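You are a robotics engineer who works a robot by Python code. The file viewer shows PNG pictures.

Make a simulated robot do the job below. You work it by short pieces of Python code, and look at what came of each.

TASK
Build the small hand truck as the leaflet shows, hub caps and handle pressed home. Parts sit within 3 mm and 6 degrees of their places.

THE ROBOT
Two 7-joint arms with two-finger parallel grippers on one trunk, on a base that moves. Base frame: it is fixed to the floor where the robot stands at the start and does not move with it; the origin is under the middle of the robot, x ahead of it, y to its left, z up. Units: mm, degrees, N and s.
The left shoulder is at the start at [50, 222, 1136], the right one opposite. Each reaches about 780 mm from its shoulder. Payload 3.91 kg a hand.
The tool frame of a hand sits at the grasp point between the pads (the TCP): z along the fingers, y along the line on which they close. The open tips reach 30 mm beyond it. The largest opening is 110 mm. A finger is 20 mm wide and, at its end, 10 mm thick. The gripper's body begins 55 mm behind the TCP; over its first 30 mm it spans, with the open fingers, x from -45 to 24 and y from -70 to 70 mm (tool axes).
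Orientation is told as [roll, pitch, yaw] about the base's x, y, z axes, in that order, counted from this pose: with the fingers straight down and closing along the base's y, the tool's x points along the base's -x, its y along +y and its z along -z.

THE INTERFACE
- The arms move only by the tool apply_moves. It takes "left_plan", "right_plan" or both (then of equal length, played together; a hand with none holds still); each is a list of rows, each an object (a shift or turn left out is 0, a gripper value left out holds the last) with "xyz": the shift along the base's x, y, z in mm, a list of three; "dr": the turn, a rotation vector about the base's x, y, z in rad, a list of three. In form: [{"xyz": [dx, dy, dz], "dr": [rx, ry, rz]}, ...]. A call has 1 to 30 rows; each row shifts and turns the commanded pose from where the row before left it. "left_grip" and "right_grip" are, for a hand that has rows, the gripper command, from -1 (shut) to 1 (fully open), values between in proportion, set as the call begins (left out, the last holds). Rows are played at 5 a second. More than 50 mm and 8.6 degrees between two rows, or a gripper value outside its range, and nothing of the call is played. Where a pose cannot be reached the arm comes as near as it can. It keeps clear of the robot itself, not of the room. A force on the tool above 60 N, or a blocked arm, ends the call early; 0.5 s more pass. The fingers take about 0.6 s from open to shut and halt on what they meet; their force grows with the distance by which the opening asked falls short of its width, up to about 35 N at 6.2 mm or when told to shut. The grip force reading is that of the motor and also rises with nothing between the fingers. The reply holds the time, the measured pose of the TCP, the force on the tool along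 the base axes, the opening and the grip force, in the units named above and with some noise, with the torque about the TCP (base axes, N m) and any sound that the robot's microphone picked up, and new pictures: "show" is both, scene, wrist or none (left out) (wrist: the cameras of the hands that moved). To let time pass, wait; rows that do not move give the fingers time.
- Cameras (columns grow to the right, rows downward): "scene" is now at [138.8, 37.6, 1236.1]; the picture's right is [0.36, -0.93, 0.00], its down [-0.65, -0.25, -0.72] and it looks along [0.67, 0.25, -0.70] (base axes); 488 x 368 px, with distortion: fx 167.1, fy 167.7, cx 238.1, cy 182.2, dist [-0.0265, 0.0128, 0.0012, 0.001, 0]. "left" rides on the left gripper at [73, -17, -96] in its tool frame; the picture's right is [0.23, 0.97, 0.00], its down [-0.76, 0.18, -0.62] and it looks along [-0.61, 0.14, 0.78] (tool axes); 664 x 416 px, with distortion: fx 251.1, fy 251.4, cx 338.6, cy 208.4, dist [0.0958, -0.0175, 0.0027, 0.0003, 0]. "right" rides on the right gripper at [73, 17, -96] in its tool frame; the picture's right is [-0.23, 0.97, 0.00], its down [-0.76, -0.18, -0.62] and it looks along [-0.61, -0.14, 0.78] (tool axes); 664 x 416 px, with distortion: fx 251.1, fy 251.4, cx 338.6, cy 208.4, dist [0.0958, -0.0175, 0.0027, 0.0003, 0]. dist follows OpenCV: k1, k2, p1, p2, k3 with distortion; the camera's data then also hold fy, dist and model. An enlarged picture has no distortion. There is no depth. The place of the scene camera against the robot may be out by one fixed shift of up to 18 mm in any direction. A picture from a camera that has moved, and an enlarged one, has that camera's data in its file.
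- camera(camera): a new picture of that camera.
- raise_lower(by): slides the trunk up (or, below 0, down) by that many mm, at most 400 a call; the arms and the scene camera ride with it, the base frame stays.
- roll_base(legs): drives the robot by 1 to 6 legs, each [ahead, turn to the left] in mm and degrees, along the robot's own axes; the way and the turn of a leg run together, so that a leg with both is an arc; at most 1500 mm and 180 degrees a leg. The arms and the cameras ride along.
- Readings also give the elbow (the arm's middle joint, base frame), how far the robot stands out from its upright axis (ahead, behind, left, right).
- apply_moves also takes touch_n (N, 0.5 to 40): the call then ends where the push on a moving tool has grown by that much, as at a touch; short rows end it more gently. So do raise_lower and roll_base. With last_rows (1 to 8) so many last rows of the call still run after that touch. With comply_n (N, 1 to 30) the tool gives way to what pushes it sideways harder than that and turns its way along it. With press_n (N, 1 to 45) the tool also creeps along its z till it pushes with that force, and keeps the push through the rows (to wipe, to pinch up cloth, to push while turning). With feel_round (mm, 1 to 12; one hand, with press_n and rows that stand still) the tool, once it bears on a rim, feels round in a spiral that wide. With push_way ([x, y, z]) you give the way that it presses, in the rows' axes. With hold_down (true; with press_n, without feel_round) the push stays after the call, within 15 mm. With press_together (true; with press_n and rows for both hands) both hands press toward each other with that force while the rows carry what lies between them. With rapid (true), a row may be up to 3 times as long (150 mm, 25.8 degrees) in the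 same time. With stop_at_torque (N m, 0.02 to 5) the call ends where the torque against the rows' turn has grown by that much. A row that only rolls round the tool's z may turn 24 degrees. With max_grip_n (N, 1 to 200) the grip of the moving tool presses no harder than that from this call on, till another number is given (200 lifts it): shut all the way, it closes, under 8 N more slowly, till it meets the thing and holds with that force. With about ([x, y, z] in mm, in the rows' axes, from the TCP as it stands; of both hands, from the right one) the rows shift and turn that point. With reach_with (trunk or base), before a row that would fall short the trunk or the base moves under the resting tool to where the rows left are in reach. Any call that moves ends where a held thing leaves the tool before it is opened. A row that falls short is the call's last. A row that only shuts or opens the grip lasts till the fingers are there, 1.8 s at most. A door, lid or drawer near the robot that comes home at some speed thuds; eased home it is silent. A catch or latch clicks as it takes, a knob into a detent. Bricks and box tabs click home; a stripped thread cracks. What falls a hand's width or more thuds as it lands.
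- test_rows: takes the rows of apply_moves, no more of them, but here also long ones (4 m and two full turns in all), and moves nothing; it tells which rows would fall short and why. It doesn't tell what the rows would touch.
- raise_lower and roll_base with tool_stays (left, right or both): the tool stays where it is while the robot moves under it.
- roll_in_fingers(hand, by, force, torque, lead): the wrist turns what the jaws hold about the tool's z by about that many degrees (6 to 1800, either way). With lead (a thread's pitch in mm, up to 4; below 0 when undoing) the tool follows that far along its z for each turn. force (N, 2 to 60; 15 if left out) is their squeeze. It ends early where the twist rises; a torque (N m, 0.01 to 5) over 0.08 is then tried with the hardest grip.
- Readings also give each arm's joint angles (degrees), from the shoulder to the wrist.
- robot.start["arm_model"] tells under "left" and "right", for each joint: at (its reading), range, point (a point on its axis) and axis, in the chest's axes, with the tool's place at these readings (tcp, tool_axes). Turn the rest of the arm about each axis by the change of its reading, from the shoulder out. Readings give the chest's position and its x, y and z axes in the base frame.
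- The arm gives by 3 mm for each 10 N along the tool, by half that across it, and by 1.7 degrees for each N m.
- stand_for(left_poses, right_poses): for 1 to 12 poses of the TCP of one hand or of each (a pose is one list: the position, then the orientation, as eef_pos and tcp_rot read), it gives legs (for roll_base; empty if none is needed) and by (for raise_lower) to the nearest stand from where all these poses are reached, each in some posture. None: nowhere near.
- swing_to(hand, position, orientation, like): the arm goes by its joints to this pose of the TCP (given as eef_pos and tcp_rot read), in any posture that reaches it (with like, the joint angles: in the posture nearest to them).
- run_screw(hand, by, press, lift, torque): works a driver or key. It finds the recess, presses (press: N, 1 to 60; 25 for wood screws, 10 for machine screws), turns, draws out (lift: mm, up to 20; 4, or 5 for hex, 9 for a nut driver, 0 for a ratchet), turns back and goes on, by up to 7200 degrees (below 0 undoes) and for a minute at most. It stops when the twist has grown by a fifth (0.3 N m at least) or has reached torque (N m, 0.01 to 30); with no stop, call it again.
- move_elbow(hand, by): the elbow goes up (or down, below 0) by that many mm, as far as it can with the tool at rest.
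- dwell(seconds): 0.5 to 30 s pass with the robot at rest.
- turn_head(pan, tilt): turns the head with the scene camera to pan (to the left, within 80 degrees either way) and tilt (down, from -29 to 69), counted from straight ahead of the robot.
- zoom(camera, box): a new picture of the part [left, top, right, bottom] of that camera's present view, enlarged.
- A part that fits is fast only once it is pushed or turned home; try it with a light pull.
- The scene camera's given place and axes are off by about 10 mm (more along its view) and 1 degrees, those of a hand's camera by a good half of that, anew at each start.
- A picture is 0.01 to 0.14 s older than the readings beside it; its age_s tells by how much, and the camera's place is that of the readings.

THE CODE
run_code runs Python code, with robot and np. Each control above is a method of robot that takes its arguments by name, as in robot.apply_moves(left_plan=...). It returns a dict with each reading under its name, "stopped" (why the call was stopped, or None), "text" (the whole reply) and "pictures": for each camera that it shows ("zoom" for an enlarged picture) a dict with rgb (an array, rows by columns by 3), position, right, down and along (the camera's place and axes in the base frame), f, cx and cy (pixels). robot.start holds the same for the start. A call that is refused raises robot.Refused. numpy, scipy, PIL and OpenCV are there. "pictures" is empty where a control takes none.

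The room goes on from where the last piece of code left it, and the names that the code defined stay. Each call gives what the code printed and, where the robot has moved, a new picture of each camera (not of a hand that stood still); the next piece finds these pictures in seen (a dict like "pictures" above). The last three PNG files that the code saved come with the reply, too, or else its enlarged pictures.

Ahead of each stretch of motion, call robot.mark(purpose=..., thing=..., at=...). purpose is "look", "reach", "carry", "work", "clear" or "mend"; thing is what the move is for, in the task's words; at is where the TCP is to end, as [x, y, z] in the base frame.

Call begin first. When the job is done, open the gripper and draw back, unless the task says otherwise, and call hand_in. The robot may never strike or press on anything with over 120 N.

Request:
begin()

```text
The code runs in /workdir/runs/start0.
time: 0.0
left_eef_pos: [298.7, 167.6, 1115.2]
left_tcp_rot: [-0.1, 0.0, 0.2]
left_force: [-0.8, 1.2, -0.6]
left_torque: [0.0, 0.02, 0.0]
left_grip_width: 110.2
left_gripper_force: 0.0
left_joint angles: [124.7, 50.6, -90.4, 125.1, 123.5, -98.4, 77.1]
left_elbow: [217.3, 439.6, 1252.8]
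right_eef_pos: [370.7, -158.8, 1136.1]
right_tcp_rot: [0.0, 0.0, 0.0]
right_force: [-0.4, -0.7, -0.5]
right_torque: [-0.03, -0.03, 0.01]
right_grip_width: 110.1
right_gripper_force: 0.1
right_joint angles: [103.2, 40.4, -68.1, 107.5, -69.6, 115.2, -106.3]
right_elbow: [282.2, -400.1, 1197.3]
trunk travel left (down, up): [-378.0, 105.0]
robot x, y, heading: [-1.9, 0.4, -0.0]
stands out: [416.0, 293.0, 498.0, 469.0]
chest position: [-0.8, -0.7, 1135.1]
chest axes: [[1.0, 0.0, 0.0], [0.0, 1.0, 0.0], [0.0, 0.0, 1.0]]
head pan, tilt: [20.8, 44.2]
at 0 s; pictures: scene, right, left
```

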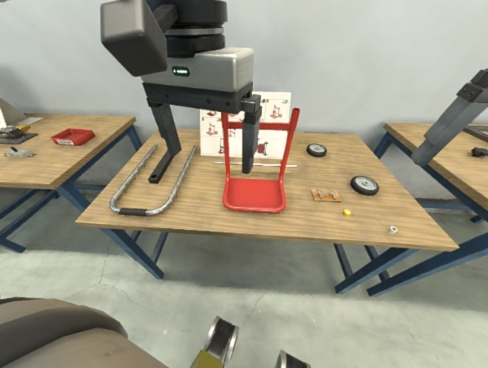

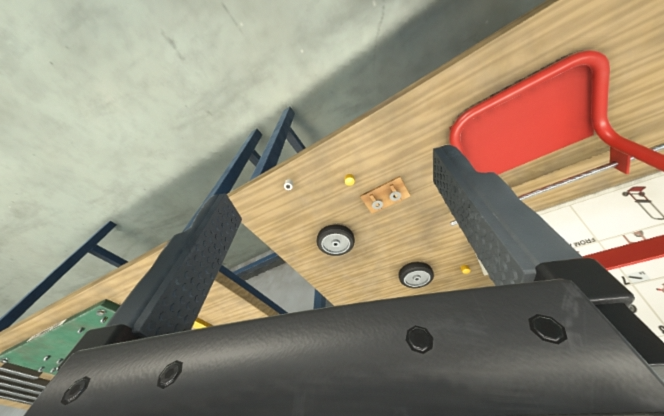

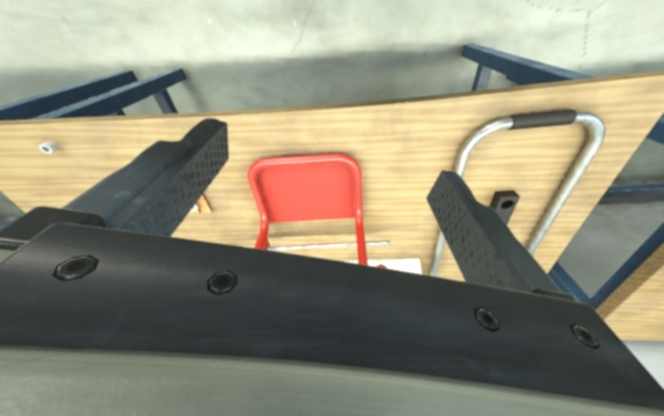

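```python
from PIL import Image
import cv2
def sv(p,name,scale=1):
    im=Image.fromarray(p['rgb'] if isinstance(p,dict) else p)
    if scale!=1: im=im.resize((int(im.width*scale),int(im.height*scale)),Image.LANCZOS)
    im.save(name)
print(robot.start.keys())
print(robot.start['arm_model'])
r=robot.zoom(camera='scene',box=[190,80,310,170])
p=r['pictures']['zoom']; print({k:v for k,v in p.items() if k!='rgb'},p['rgb'].shape)
sv(p,'a.png')
r=robot.zoom(camera='scene',box=[290,130,420,245])
sv(r['pictures']['zoom'],'b.png')
r=robot.zoom(camera='scene',box=[90,125,230,230])
sv(r['pictures']['zoom'],'c.png')
```

```text
dict_keys(['stopped', 'text', 'time', 'left_eef_pos', 'left_tcp_rot', 'left_force', 'left_torque', 'left_grip_width', 'left_gripper_force', 'left_joint angles', 'left_elbow', 'right_eef_pos', 'right_tcp_rot', 'right_force', 'right_torque', 'right_grip_width', 'right_gripper_force', 'right_joint angles', 'right_elbow', 'trunk travel left (down, up)', 'robot x, y, heading', 'stands out', 'chest position', 'chest axes', 'head pan, tilt', 'pictures', 'arm_model'])
{'left': {'at': [124.75, 50.62, -90.4, 125.12, 123.49, -98.42, 77.1], 'range': [[-66.0, 170.0], [-23.0, 147.0], [-147.0, 147.0], [2.0, 144.0], [-164.0, 164.0], [-115.0, 115.0], [-172.0, 172.0]], 'point': [[50.0, 157.8, 0.0], [50.0, 222.2, 0.0], [96.5, 291.3, 32.3], [217.9, 439.6, 116.3], [254.3, 356.1, 140.8], [298.0, 167.4, 169.8], [298.0, 167.4, 114.8]], 'axis': [[0.0, -1.0, 0.0], [-0.57, 0.0, 0.8217], [-0.5213, -0.773, -0.3616], [0.5655, 0.0044, -0.8247], [-0.2229, 0.9636, -0.1477], [-0.9743, -0.2254, -0.0002], [-0.0005, 0.0013, 1.0]], 'slides': [False, False, False, False, False, False, False], 'tcp': [298.1, 167.2, -20.2], 'tool_axes': [[-1.0, -0.0023, -0.0005], [-0.0023, 1.0, -0.0013], [0.0005, -0.0013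, -1.0]]}, 'right': {'at': [103.16, 40.39, -68.06, 107.53, -69.56, 115.16, -106.28], 'range': [[-66.0, 170.0], [-23.0, 147.0], [-147.0, 147.0], [2.0, 144.0], [-164.0, 164.0], [-115.0, 115.0], [-172.0, 172.0]], 'point': [[50.0, -157.8, 0.0], [50.0, -222.2, 0.0], [116.2, -280.1, 15.5], [280.7, -400.9, 61.6], [321.2, -329.0, 107.1], [370.9, -158.8, 190.4], [370.9, -158.8, 135.4]], 'axis': [[0.0, -1.0, 0.0], [0.2277, 0.0, -0.9737], [0.7417, -0.648, 0.1734], [-0.4469, -0.2846, 0.8481], [0.2536, 0.8689, 0.4252], [-0.96, 0.2802, 0.0], [0.0, 0.0, -1.0]], 'slides': [False, False, False, False, False, False, False], 'tcp': [370.9, -158.8, 0.4], 'tool_axes': [[-1.0, -0.0001, 0.0], [-0.0001, 1.0, 0.0], [0.0, 0.0, -1.0]]}}
{'position': array([ 138.8,   37.6, 1236.1]), 'right': array([ 0.3551, -0.9348,  0.    ]), 'down': array([-0.6517, -0.2476, -0.7169]), 'along': array([ 0.6702,  0.2546, -0.6972]), 'f': 671.6, 'cx': 196.0, 'cy': 417.8, 'age_s': 0.048} (372, 488, 3)
at 0 s; pictures: a.png, b.png, c.png
```

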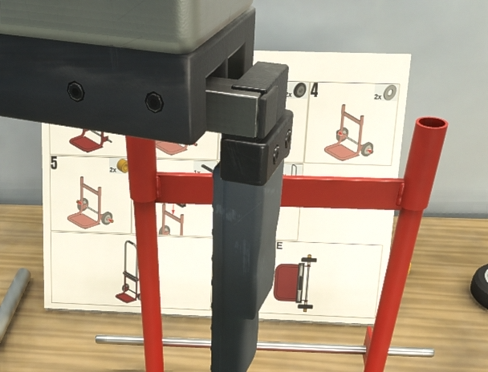

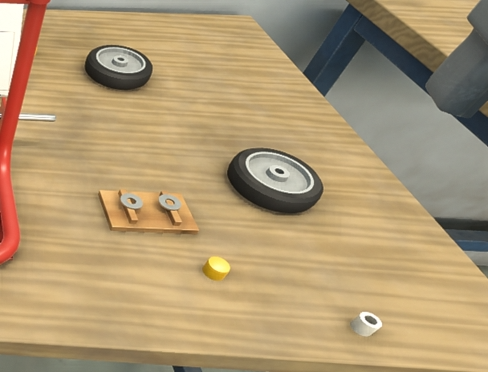

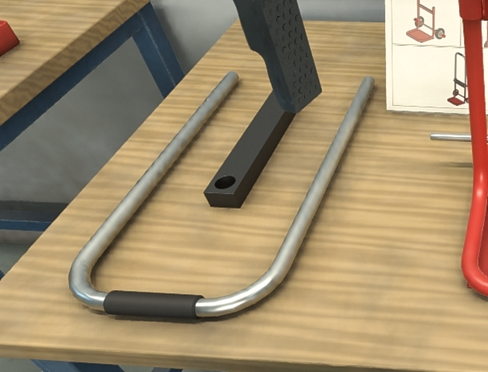

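```python
r=robot.zoom(camera='right',box=[440,40,664,300]); sv(r['pictures']['zoom'],'a.png')
r=robot.zoom(camera='right',box=[260,150,500,310]); sv(r['pictures']['zoom'],'b.png')
r=robot.zoom(camera='left',box=[220,130,460,290]); sv(r['pictures']['zoom'],'c.png')
```

```text
at 0 s; pictures: a.png, b.png, c.png
```

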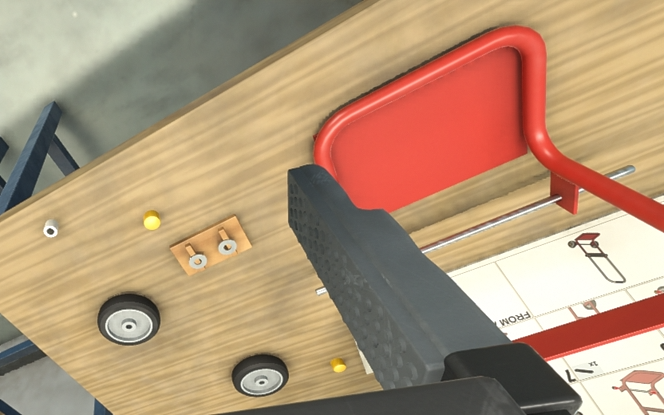

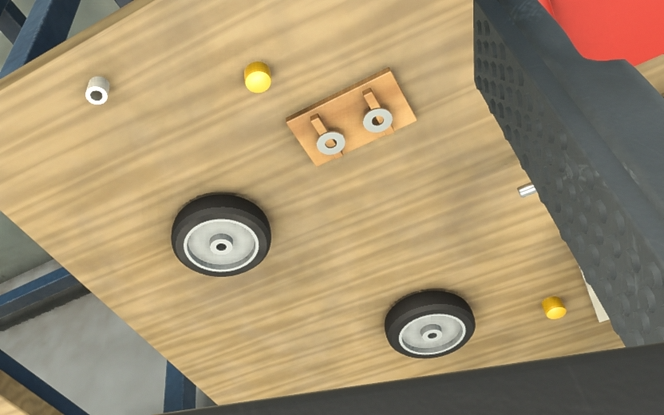

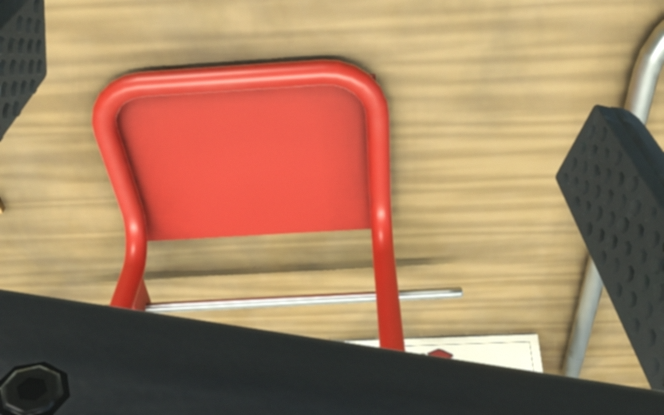

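```python
from scipy.spatial.transform import Rotation as Rot
np.set_printoptions(precision=1,suppress=True,linewidth=150)
DIST={'scene':(167.1,167.7,238.1,182.2,[-0.0265,0.0128,0.0012,0.001,0]),'hand':(251.1,251.4,338.6,208.4,[0.0958,-0.0175,0.0027,0.0003,0])}
def ray(p,u,v):
    if 'dist' in p and p['dist'] is not None:
        K=np.array([[p['f'],0,p['cx']],[0,p.get('fy',p['f']),p['cy']],[0,0,1.]])
        x,y=cv2.undistortPoints(np.array([[[u,v]]],float),K,np.array(p['dist'],float))[0,0]
    else:
        x=(u-p['cx'])/p['f']; y=(v-p['cy'])/p.get('fy',p['f'])
    d=np.array(p['right'])*x+np.array(p['down'])*y+np.array(p['along'])
    return np.array(p['position'],float),d/np.linalg.norm(d)
def onz(p,u,v,z):
    o,d=ray(p,u,v); return o+d*(z-o[2])/d[2]
def proj(p,X):
    X=np.atleast_2d(np.array(X,float))-np.array(p['position'])
    c=np.stack([X@np.array(p['right']),X@np.array(p['down']),X@np.array(p['along'])],1)
    K=np.array([[p['f'],0,p['cx']],[0,p.get('fy',p['f']),p['cy']],[0,0,1.]])
    dist=np.array(p['dist'],float) if p.get('dist') is not None else np.zeros(5)
    uv,_=cv2.projectPoints(c,np.zeros(3),np.zeros(3),K,dist)
    return uv[:,0,:].squeeze()
def tri(*obs):
    A=np.zeros((3,3));b=np.zeros(3);R=[]
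    for p,u,v in obs:
        o,d=ray(p,u,v);M=np.eye(3)-np.outer(d,d);A+=M;b+=M@o;R.append((o,M))
    X=np.linalg.solve(A,b)
    return X,[round(float(np.linalg.norm(M@(X-o))),1) for o,M in R]
def Z(cam,box,name=None):
    p=robot.zoom(camera=cam,box=[int(round(b)) for b in box])['pictures']['zoom']
    if name: sv(p,name)
    return p
S0=robot.start['pictures']
print({k:v for k,v in S0['scene'].items() if k!='rgb'})
zs=Z('scene',[290,130,420,245]); zr=Z('right',[260,150,500,310])
for n,a,b in [('spacer',(369,320),(96,95)),('cap1',(217,264),(258,80)),('wheel1',(279,171),(221,246)),('wheel2',(121,59),(431,336)),('wash1',(131,201),(377,120)),('wash2',(169,202),(330,143)),('axleR',(54,118),(519,191))]:
    print(n,*tri((zs,*a),(zr,*b)))
```

```text
{'position': array([ 138.8,   37.6, 1236.1]), 'right': array([ 0.4, -0.9,  0. ]), 'down': array([-0.7, -0.2, -0.7]), 'along': array([ 0.7,  0.3, -0.7]), 'f': 167.1, 'cx': 238.1, 'cy': 182.2, 'fy': 167.7, 'dist': array([-0.,  0.,  0.,  0.,  0.]), 'model': 'radial', 'age_s': 0.048}
spacer [ 568.3 -321.   769.1] [2.6, 2.6]
cap1 [ 579.8 -185.2  777.7] [1.7, 1.7]
wheel1 [ 736.8 -254.9  796.9] [4.1, 4.1]
wheel2 [903.9 -70.2 809. ] [4.1, 4.1]
wash1 [633.7 -96.9 786.4] [2.4, 2.4]
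wash2 [ 650.1 -138.   784.3] [2.7, 2.7]
axleR [701.6   5.7 826.3] [2.0, 2.0]
at 0 s; pictures: 008_zoom.png, 009_zoom.png
```

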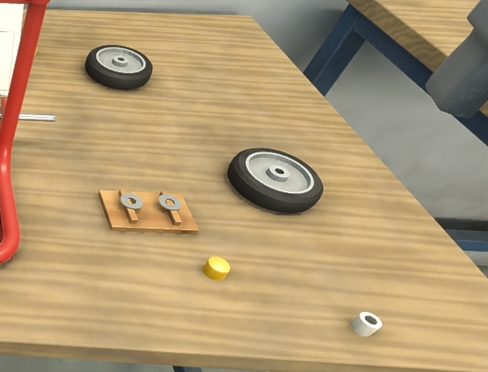

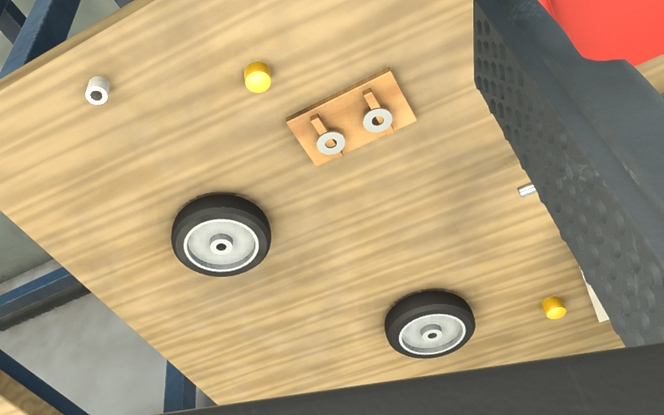

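```python
np.set_printoptions(precision=3,suppress=True,linewidth=150)
s=S0['scene']
for n,uv in dict(FL=(76,221),FR=(459,247),BL=(158,130),BR=(357,133),leafL=(200,155),leafR=(283,159),plateFL=(224,208),plateFR=(285,212),hL=(156,146),hR=(195,148),hgrip=(131,211),bar=(154,181)).items():
    print(n,onz(s,*uv,765).round())
r=S0['right']
for n,uv in dict(FR=(229,193),F2=(557,0),BR=(334,305)).items():
    print(n,onz(r,*uv,765).round())
r=S0['left']
for n,uv in dict(F1=(0,121),F2=(663,72),hgrip=(543,120),bar=(507,197),sp=(47,148),leafL=(421,259)).items():
    print(n,onz(r,*uv,765).round())
```

```text
FL [230. 647. 765.]
FR [ 569. -483.  765.]
BL [841. 822. 765.]
BR [1228. -297.  765.]
leafL [703. 450. 765.]
leafR [814.  67. 765.]
plateFL [454. 210. 765.]
plateFR [512.   8. 765.]
hL [693. 710. 765.]
hR [748. 506. 765.]
hgrip [327. 507. 765.]
bar [476. 535. 765.]
FR [ 561. -454.  765.]
F2 [373. 144. 765.]
BR [1055. -334.  765.]
F1 [ 518. -350.  765.]
F2 [209. 638. 765.]
hgrip [304. 525. 765.]
bar [458. 571. 765.]
sp [ 554. -302.  765.]
leafL [688. 485. 765.]
at 0 s; pictures: none, as the robot has not moved
```

```python
R0=np.diag([-1.,1,-1])
ST={'r':robot.start}
def rotm(rpy): return Rot.from_euler('xyz',rpy,degrees=True).as_matrix()@R0
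def rpy(R): return Rot.from_matrix(R@R0.T).as_euler('xyz',degrees=True)
def pose(h,r=None):
    r=r or ST['r']; return np.array(r[h+'_eef_pos'],float),rotm(r[h+'_tcp_rot'])
def show(r,hs=('left','right')):
    print('t',r['time'],'stopped:',r['stopped'])
    for h in hs:
        print(' ',h,r[h+'_eef_pos'],r[h+'_tcp_rot'],'F',r[h+'_force'],'T',r[h+'_torque'],'w',r[h+'_grip_width'],'gf',r[h+'_gripper_force'],'q',r.get(h+'_joint angles'))
robot.mark(purpose='look',thing='leaflet',at=[300,400,1100])
r=robot.apply_moves(left_plan=[{'xyz':[0,232/8,-15/8],'dr':[0,0,np.radians(17)/8]}]*8)
ST['r']=r; print(r['text'])
z=Z('scene',[195,86,295,161]); sv(z,'a.png',2)
```

```text
time: 2.4
left_eef_pos: [297.9, 395.8, 1100.5]
left_tcp_rot: [-0.2, 0.1, 17.0]
left_force: [0.2, -0.2, -0.8]
left_torque: [-0.02, 0.01, 0.01]
left_grip_width: 110.2
left_gripper_force: 0.0
left_joint angles: [170.2, 86.6, -139.7, 116.7, 108.2, -115.1, 49.4]
left_elbow: [67.9, 521.1, 1163.7]
right_eef_pos: [370.7, -158.9, 1136.1]
right_tcp_rot: [0.0, 0.0, 0.0]
right_force: [-0.2, 0.2, 0.0]
right_torque: [-0.02, -0.03, 0.03]
right_grip_width: 110.1
right_gripper_force: 0.0
right_joint angles: [103.7, 40.5, -68.6, 107.4, -69.2, 114.9, -106.5]
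right_elbow: [278.5, -399.5, 1199.3]
left joints allow a turn about the tool's z of: [220.0, -120.0]
trunk travel left (down, up): [-378.0, 105.0]
robot x, y, heading: [-1.9, 0.4, -0.0]
stands out: [416.0, 293.0, 580.0, 469.0]
chest position: [-1.3, 0.9, 1135.2]
chest axes: [[1.0, 0.0, 0.0], [0.0, 1.0, 0.0], [0.0, 0.0, 1.0]]
head pan, tilt: [20.8, 44.2]
at 2 s; pictures: scene, left, a.png
```

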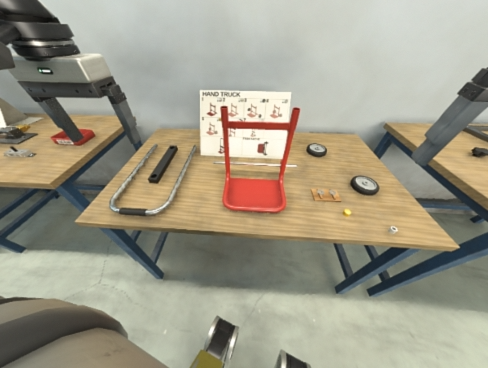

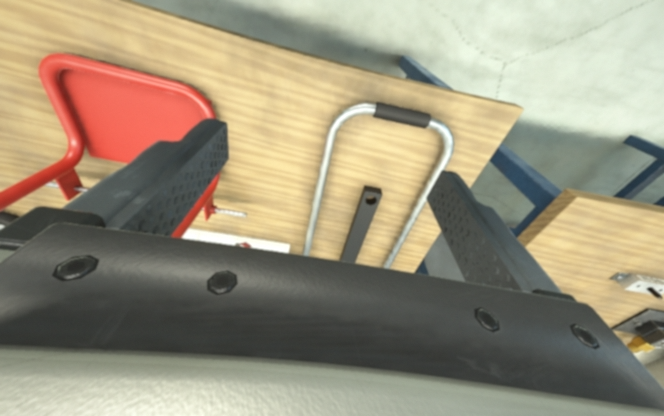

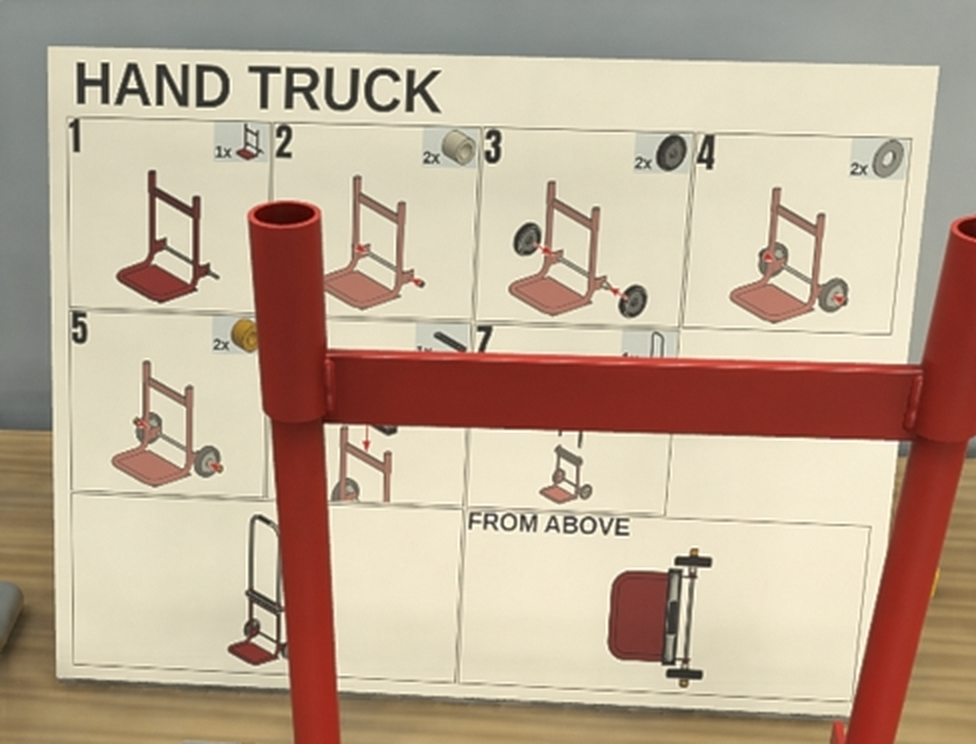

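```python
S1=dict(seen)
z=Z('scene',[198,100,258,145]); sv(z,'a.png',2)
z=Z('scene',[235,115,295,160]); sv(z,'b.png',2)
z=Z('scene',[185,135,315,232]); sv(z,'c.png',2)
```

```text
at 2 s; pictures: a.png, b.png, c.png
```

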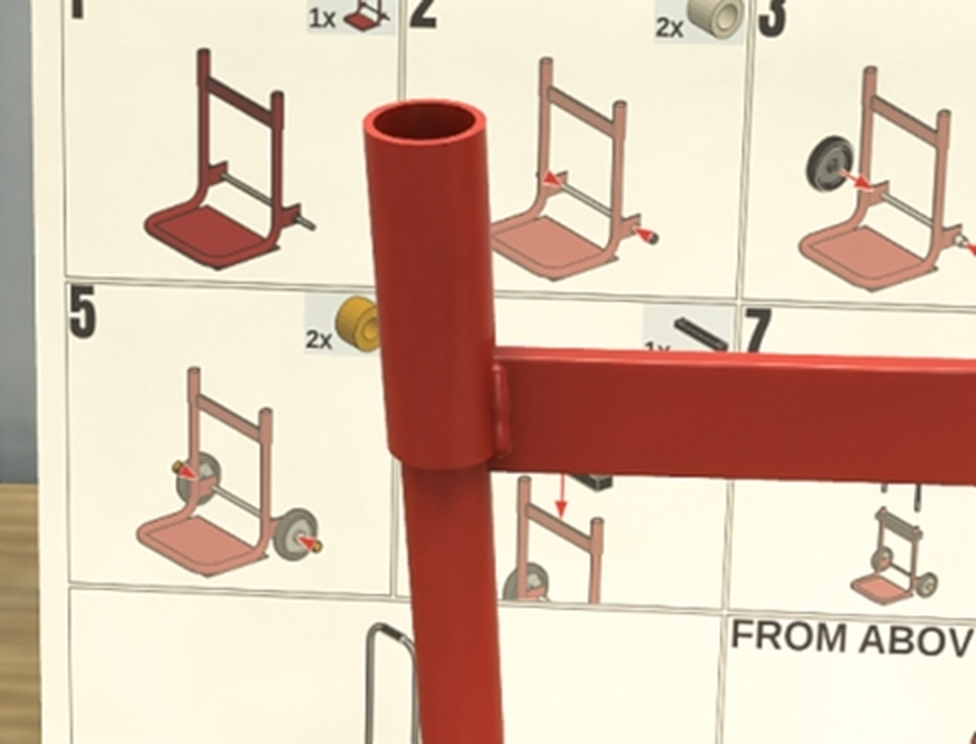

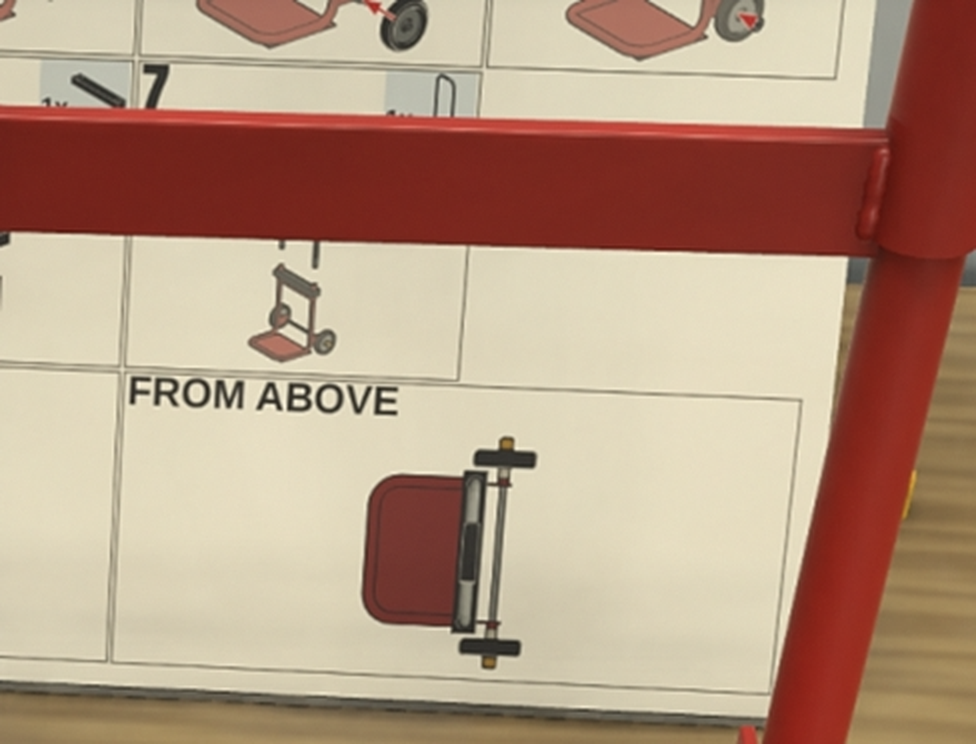

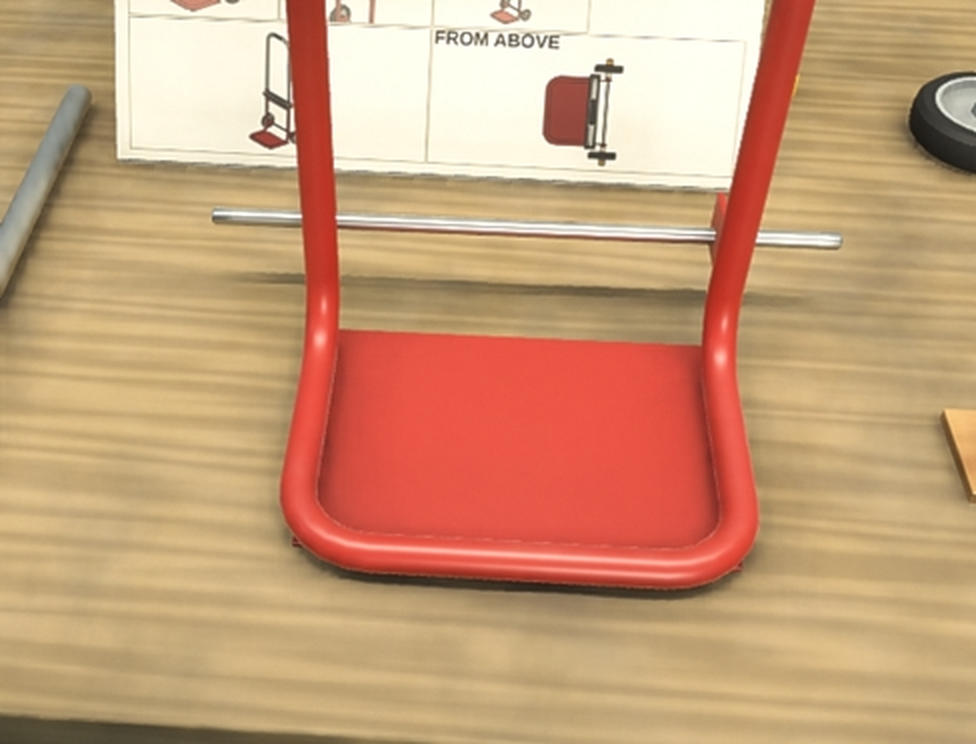

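```python
z=Z('scene',[120,115,220,190]); sv(z,'a.png',2)
z=Z('scene',[275,115,375,190]); sv(z,'b.png',2)
z=Z('scene',[70,160,210,265]); sv(z,'c.png',2)
```

```text
at 2 s; pictures: a.png, b.png, c.png
```

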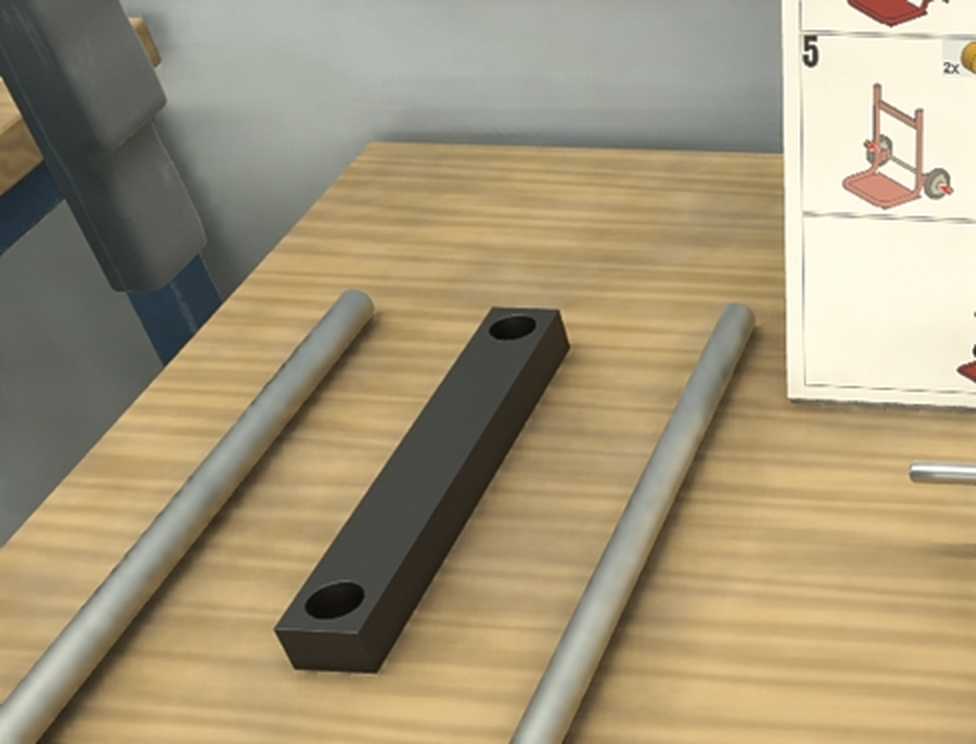

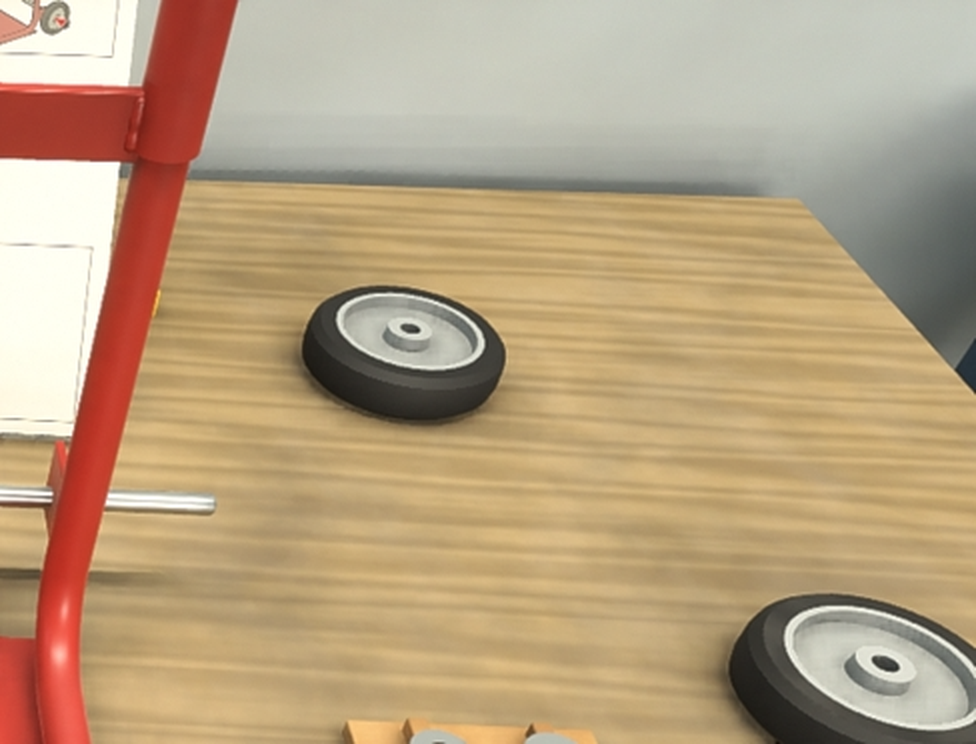

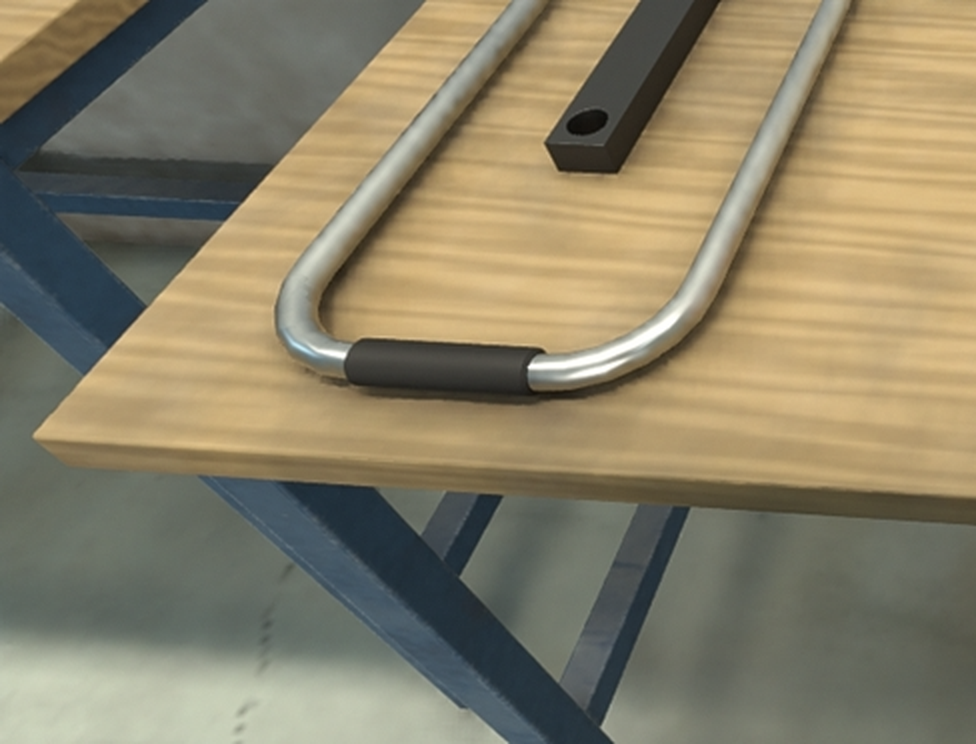

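```python
z=Z('scene',[340,160,470,260]); sv(z,'a.png',2)
z=Z('right',[380,220,560,330]); sv(z,'b.png',1.5)
z=Z('left',[0,30,330,270]); sv(z,'c.png',1.5)
```

```text
at 2 s; pictures: a.png, b.png, c.png
```

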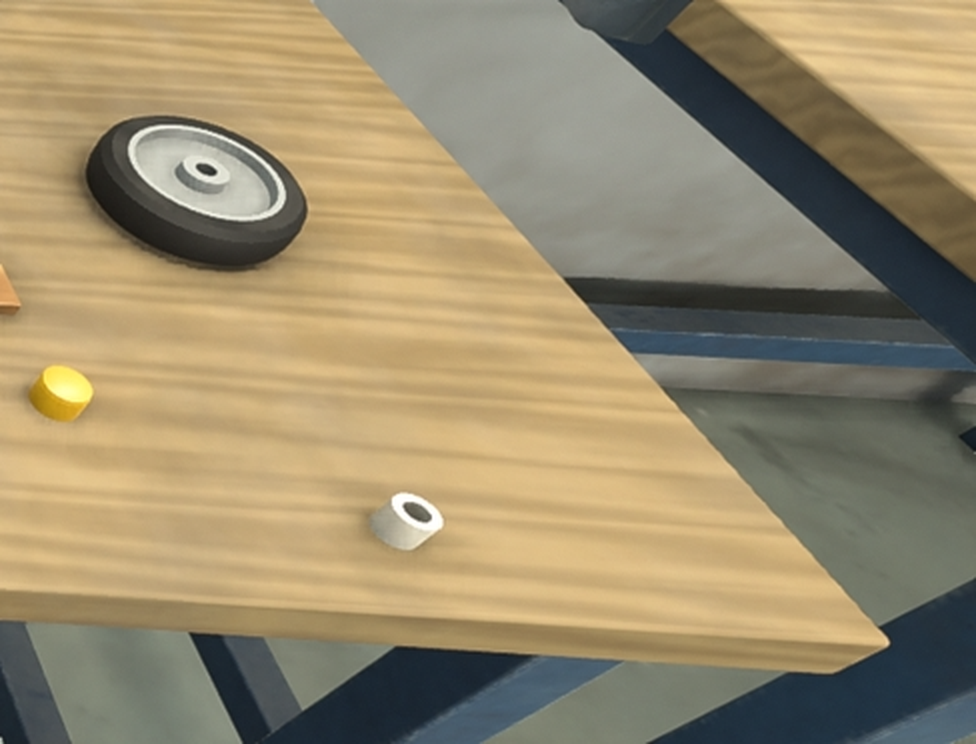

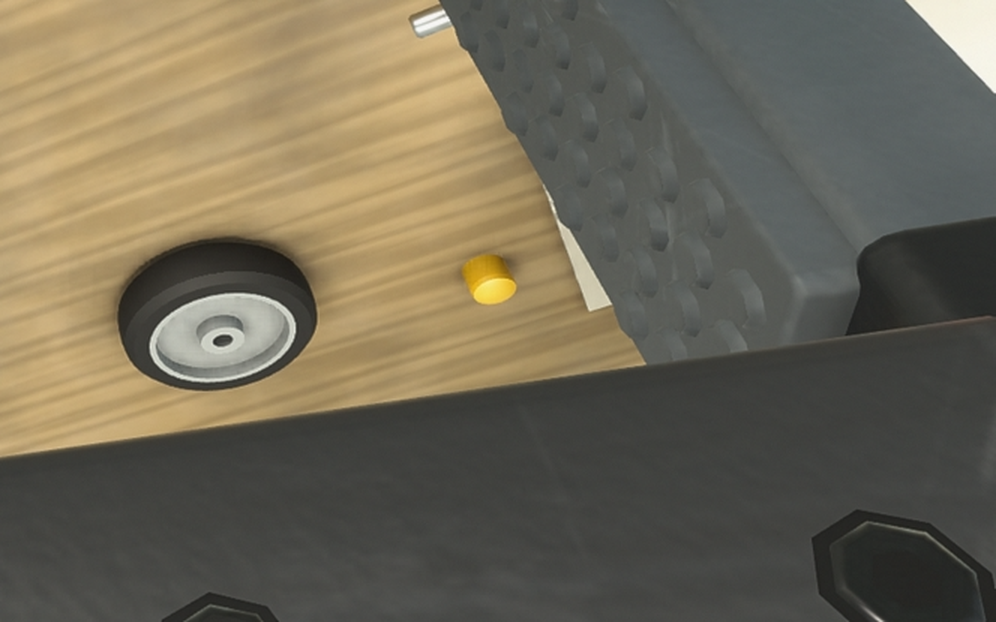

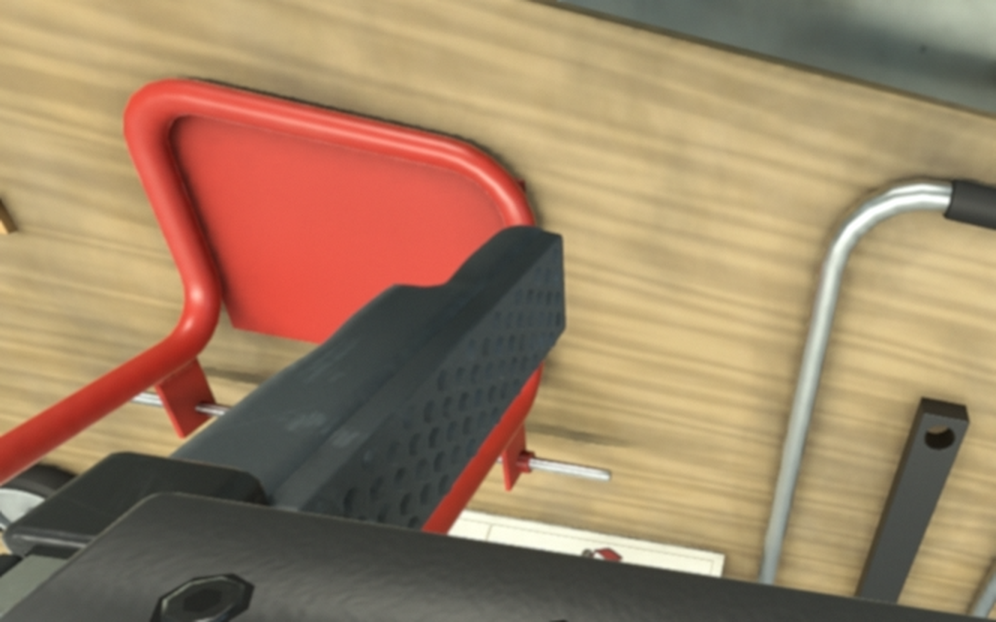

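```python
from scipy.optimize import least_squares
AM=robot.start['arm_model']
def fk(h,q):
    m=AM[h]; R=np.eye(3); t=np.zeros(3); pts=[]
    for i in range(7):
        p=np.array(m['point'][i]); a=np.array(m['axis'][i]); a=a/np.linalg.norm(a)
        pts.append(R@p+t)
        th=np.radians(q[i]-m['at'][i]); K=np.array([[0,-a[2],a[1]],[a[2],0,-a[0]],[-a[1],a[0],0]])
        Ri=np.eye(3)+np.sin(th)*K+(1-np.cos(th))*K@K
        t=R@(p-Ri@p)+t; R=R@Ri
    return R@np.array(m['tcp'])+t, R@np.array(m['tool_axes']).T, np.array(pts)
r=ST['r']
p,R,pts=fk('left',r['left_joint angles']); print(p+r['chest position'],rpy(R),pts[3]+r['chest position'])
TH=17.3
def Rz(d): return Rot.from_euler('z',d,degrees=True).as_matrix()
def Ry(d): return Rot.from_euler('y',d,degrees=True).as_matrix()
def Rx(d): return Rot.from_euler('x',d,degrees=True).as_matrix()
RT=Rz(TH)
def T(X): return np.array(X)@RT   # base->table axes
def B(X): return np.array(X,float)@RT.T
s=S1['scene']
print('casters',onz(s,222,338,40),onz(s,293,360,40))
zc=Z('scene',[185,86,345,232]); sv(zc,'a.png',2)
zr=Z('right',[380,30,664,330]); sv(zr,'b.png',1.5)
print(zc['rgb'].shape,zr['rgb'].shape)
```

```text
[ 297.24   397.2   1101.027] [-0.213  0.047 17.074] [  68.928  519.44  1162.627]
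casters [159.17  137.069  40.   ] [ 212.715 -223.123   40.   ]
(372, 488, 3) (415, 664, 3)
at 2 s; pictures: a.png, b.png
```

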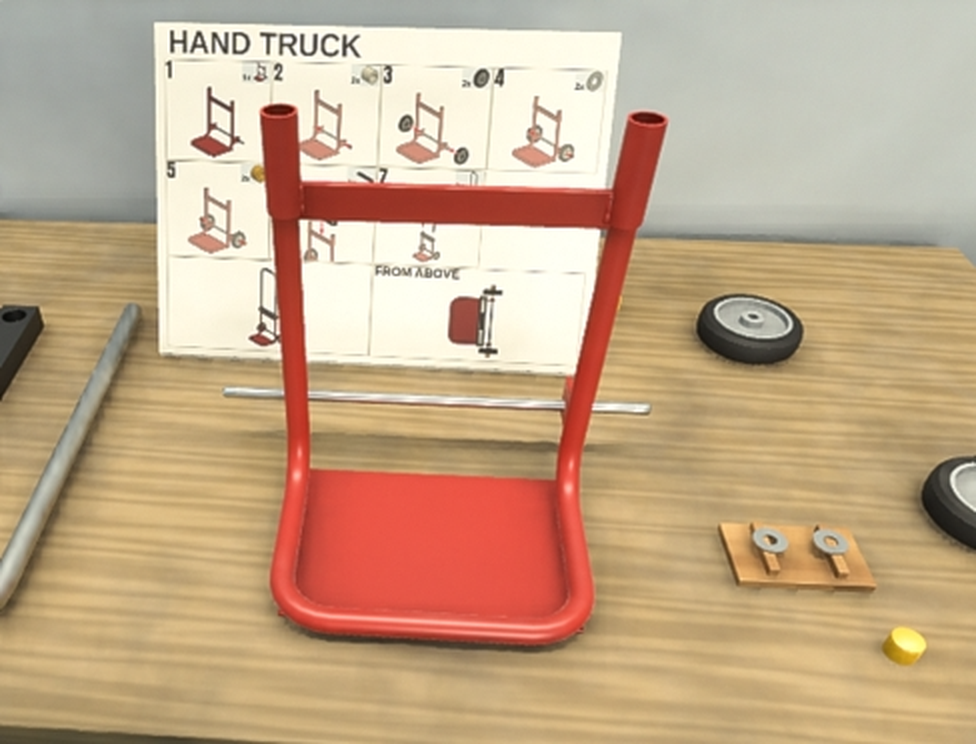

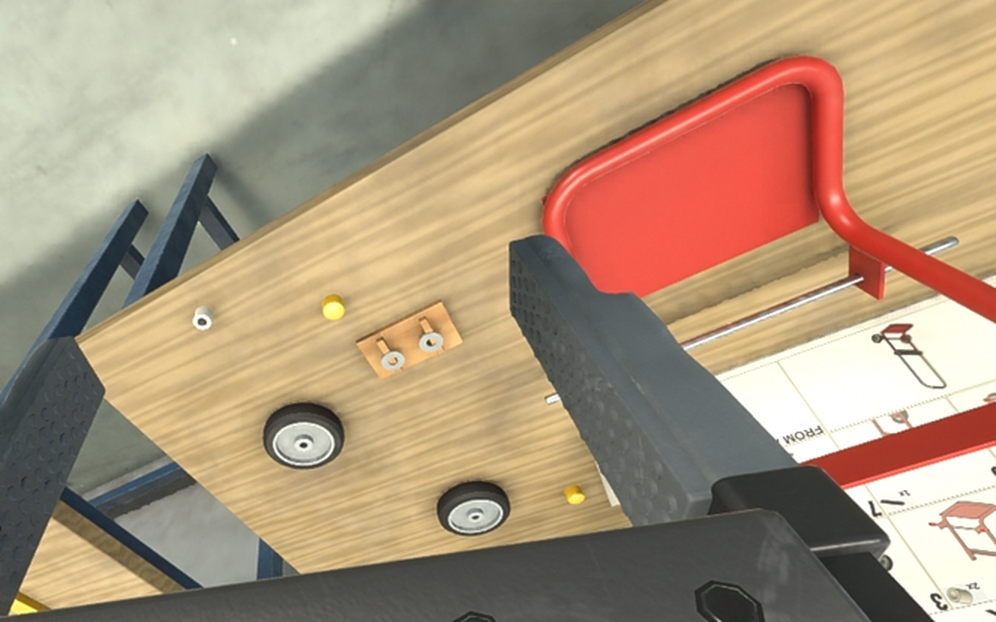

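```python
def onu(p,u,v,U):
    o,d=ray(p,u,v); o=T(o); d=T(d); return o+d*(U-o[0])/d[0]
def h2(u,v,s=2): return ((u+.5)/s-.5,(v+.5)/s-.5)
X,e=tri((zc,*h2(224,392)),(zr,*h2(958,240,1.5)),(S0['left'],389,242),(S1['left'],247,215)); print('axleL',T(X),e)
print('axleL',T(tri((zr,*h2(958,240,1.5)),(S0['left'],389,242),(S1['left'],247,215))[0]))
print('leaf corner',T(tri((S0['left'],421,259),(S1['left'],290,244),(zc,*h2(160,353)))[0]))
print('spacer',T(tri((S0['left'],46,149),(zr,*h2(202,321,1.5)))[0]))
for U in (620,635):
    print('sockets',onu(zc,*h2(279,109),U),onu(zc,*h2(648,118),U))
print('leaf top',onu(zc,*h2(154,22),830),onu(zc,*h2(622,32),830))
for n,uv,z in [('w1a',(263,437),778),('w1b',(344,433),778),('w1c',(304,445),790),('w2c',(476,517),790),('cap2',(575,497),778),('cap1',(333,310),778),('sp',(202,321),778),('wa1',(431,341),778),('wa2',(392,360),778),('leafback',(613,505),765)]:
    print(n,T(onz(zr,*h2(*uv,1.5),z)).round())
```

```text
axleL [705.818 155.628 791.943] [19.4, 4.4, 10.3, 5.8]
axleL [703.795 162.274 791.142]
leaf corner [840.605 252.347 733.338]
spacer [ 455.933 -487.584  741.452]
sockets [ 620.      63.125 1062.435] [ 620.    -136.841 1062.137]
sockets [ 635.      65.285 1056.994] [ 635.    -140.978 1056.687]
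leaf top [ 830.     183.475 1047.077] [ 830.    -161.478 1046.171]
w1a [ 614. -508.  778.]
w1b [ 657. -421.  778.]
w1c [ 639. -466.  790.]
w2c [ 875. -339.  790.]
cap2 [ 917. -214.  778.]
cap1 [ 500. -350.  778.]
sp [ 445. -469.  778.]
wa1 [ 584. -281.  778.]
wa2 [ 586. -326.  778.]
leafback [ 980. -172.  765.]
at 2 s; pictures: none, as the robot has not moved
```

```python
def Rpick(psi,al=45):
    a=np.radians(al)
    x=np.array([np.cos(a),0,np.sin(a)]); z=np.array([np.sin(a),0,-np.cos(a)])
    return Rz(TH+psi)@np.stack([x,np.cross(z,x),z],1)
def Rplace(side,al=45,phi=0,th=None):
    # side +1: left end of axle, -1: right end. phi>0 leans the wrist toward the robot
    a=np.radians(al)
    x=np.array([0,side*np.sin(a),-np.cos(a)]); z=np.array([0,-side*np.cos(a),-np.sin(a)])
    return Rz(TH if th is None else th)@Ry(-phi)@np.stack([x,np.cross(z,x),z],1)
def ik(h,P,R,chest,head,q0,w=0.02):
    Rc=Rz(head); p=Rc.T@(np.array(P)-chest); Rl=Rc.T@R
    rg=np.array(AM[h]['range']); q0=np.clip(np.array(q0,float),rg[:,0]+1,rg[:,1]-1)
    def f(q):
        a,b,_=fk(h,q)
        return np.r_[a-p,200*Rot.from_matrix(b@Rl.T).as_rotvec(),w*(q-q0)]
    s=least_squares(f,q0,bounds=(rg[:,0],rg[:,1]),max_nfev=40)
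    return s.x,np.linalg.norm(s.fun[:6]),fk(h,s.x)[2]@Rc.T+chest
def PP(X,R,off=22): 
    return list(B(X)-R[:,2]*off)+list(rpy(R))
Lp=[PP([450,-478,758],Rpick(-70)),PP([645,-472,763],Rpick(-55)),PP([590,-285,763],Rpick(-45)),PP([505,-355,758],Rpick(-60)),PP([690,165,800],Rplace(1)),PP([690,90,800],Rplace(1))]
Rp=[PP([885,-342,763],Rpick(0)),PP([935,-215,758],Rpick(35)),PP([590,-330,763],Rpick(0)),PP([690,-235,800],Rplace(-1)),PP([690,-160,800],Rplace(-1))]
for a,b in [(Lp,Rp),(Lp,[Rp[0]]+Rp[2:])]:
    r=robot.stand_for(left_poses=a,right_poses=b); print(r['text'])
ch=B([190,-180,1050])
for h,PS in (('left',Lp),('right',Rp)):
    for P in PS:
        out=[]
        for q0 in ([60,30,-50,70,0,0,0],[100,40,-80,70,90,-60,-60],[100,40,-80,70,-90,60,60]):
            q,e,pts=ik(h,P[:3],rotm(P[3:]),ch,TH,q0); out.append(f"{q.round()} e={e:.0f}")
        print(h,T(P[:3]).round(),*out)
```

```text
legs: None
by: None
legs: [[0.0, -26.6], [335.4, 0.0], [0.0, 41.6]]
by: -100.0
left [ 445. -463.  774.] [  60.  -16.  -98.   92. -151.   59.   49.] e=0 [  84.  -23. -114.   92.   36.  -45. -105.] e=0 [  73.  -19. -107.   92. -146.   52.   63.] e=0
left [ 636. -459.  779.] [  77.  -19. -103.   62. -129.   39.   46.] e=0 [  87.  -23. -116.   62.   60.  -31. -124.] e=0 [  78.  -20. -105.   62. -127.   38.   48.] e=0
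left [ 579. -274.  779.] [ 104.    0. -131.  113.   24.  -45.  -70.] e=0 [  88.   11. -116.  113.   27.  -53.  -93.] e=0 [  73.   16. -101.  113. -154.   60.   70.] e=0
left [ 497. -342.  774.] [  51.    7.  -88.  113. -158.   68.   45.] e=0 [  86.   -1. -116.  113.   26.  -52.  -96.] e=0 [  71.    4. -104.  113. -154.   59.   66.] e=0
left [690. 181. 816.] [ 81.  58. -96.  56. -41.  81.  78.] e=0 [ 69.  57. -74.  56. 127. -86. -97.] e=0 [ 72.  58. -81.  56. -49.  85.  81.] e=0
left [690. 106. 816.] [  84.   57. -100.   70.  -41.   70.   88.] e=0 [ 69.  57. -77.  70. 126. -76. -87.] e=0 [ 74.  58. -84.  70. -49.  74.  92.] e=0
right [ 869. -342.  779.] [  78.   25.  -96.   64.   44.  -46. -118.] e=0 [  87.   22. -114.   64.   52.  -39. -109.] e=0 [  80.   24. -100.   64. -134.   44.   64.] e=0
right [ 922. -224.  774.] [ 76.  -6. -91.   8. -67.  34. -36.] e=10 [  81.    6. -108.   37.   90.  -23. -172.] e=32 [ 75.  -6. -79.   8. -80.  35. -35.] e=10
right [ 574. -330.  779.] [  72.   48. -107.  137.   14.  -85.  -80.] e=0 [  85.   44. -121.  137.   16.  -82.  -69.] e=0 [  83.   45. -119.  137. -164.   82.  109.] e=0
right [ 690. -251.  816.] [ 54.  33. -53.  84.  94. -72. -54.] e=0 [ 72.  39. -81.  84. 113. -57. -58.] e=0 [ 77.  39. -89.  84. -61.  53. 120.] e=0
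right [ 690. -176.  816.] [ 56.  23. -57.  81.  88. -69. -47.] e=0 [ 73.  28. -83.  81. 108. -53. -50.] e=0 [ 77.  29. -90.  81. -66.  49. 129.] e=0
at 2 s; pictures: scene
```

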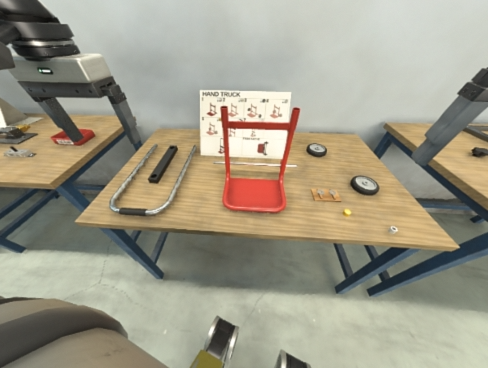

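```python
z=Z('scene',[150,215,430,367]); sv(z,'a.png',2)
s=seen['scene']
for n,uv in dict(legR=(338,292),legL=(160,277),legR2=(370,294),c1=(222,335),c2=(293,358)).items(): print(n,T(onz(s,*uv,0)).round(),onz(s,*uv,0).round())
```

```text
legR [ 452. -624.    0.] [ 618. -461.    0.]
legL [467. 543.   0.] [284. 658.   0.]
legR2 [ 454. -822.    0.] [ 678. -650.    0.]
c1 [206.  88.   0.] [171. 145.   0.]
c2 [ 143. -287.    0.] [ 222. -231.    0.]
at 2 s; pictures: a.png
```

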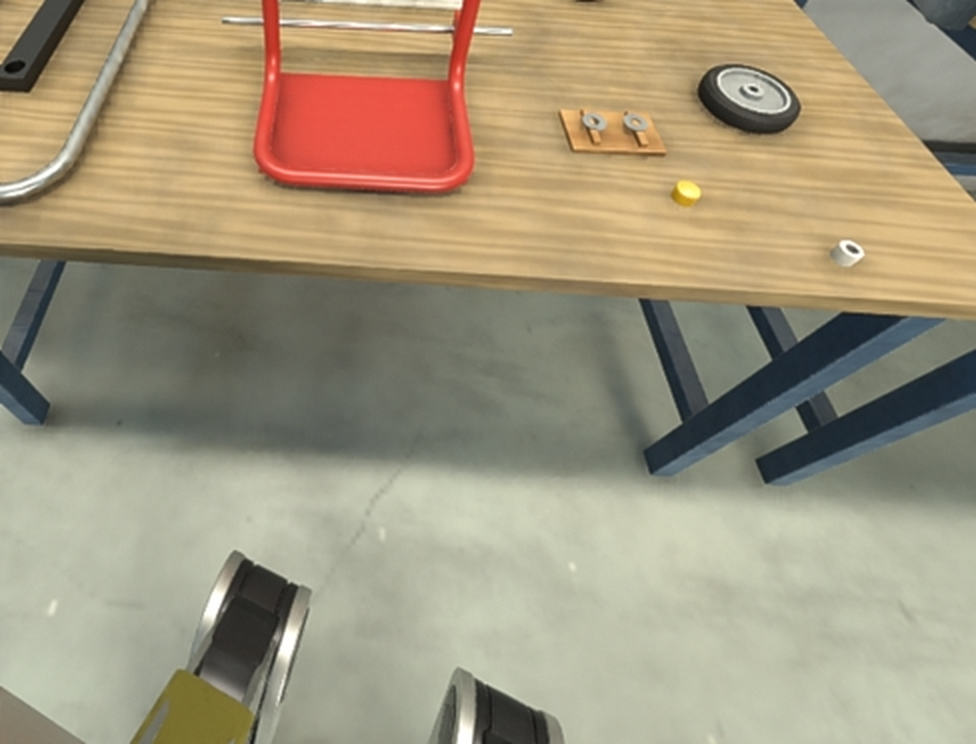

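```python
S1=dict(S1)
robot.mark(purpose='reach',thing='spacers',at=list(B([550,150,1100]).round()))
r=robot.roll_base(legs=[[0,-67],[335,79]]); ST['r']=r; print(r['text'])
```

```text
time: 9.2
left_eef_pos: [497.5, 297.7, 1099.7]
left_tcp_rot: [-0.2, 0.1, 28.1]
left_force: [0.1, 0.5, 0.0]
left_torque: [0.01, -0.02, 0.01]
left_grip_width: 110.2
left_gripper_force: 0.1
left_joint angles: [169.9, 86.8, -139.3, 116.9, 108.1, -115.2, 49.5]
left_elbow: [248.3, 372.1, 1161.4]
right_eef_pos: [675.9, -233.2, 1135.7]
right_tcp_rot: [0.0, 0.0, 11.0]
right_force: [-0.8, -0.1, -0.6]
right_torque: [0.05, 0.04, -0.03]
right_grip_width: 110.1
right_gripper_force: 0.1
right_joint angles: [103.7, 40.5, -68.6, 107.4, -69.3, 114.9, -106.5]
right_elbow: [632.1, -489.4, 1196.9]
trunk travel left (down, up): [-377.0, 106.0]
robot x, y, heading: [280.6, -147.8, 11.1]
stands out: [416.0, 293.0, 580.0, 469.0]
chest position: [280.5, -147.2, 1134.5]
chest axes: [[0.9816, 0.191, -0.0002], [-0.191, 0.9816, -0.0002], [0.0001, 0.0002, 1.0]]
head pan, tilt: [20.8, 44.2]
cut short: leg 2
at 9 s; pictures: scene, right, left
```

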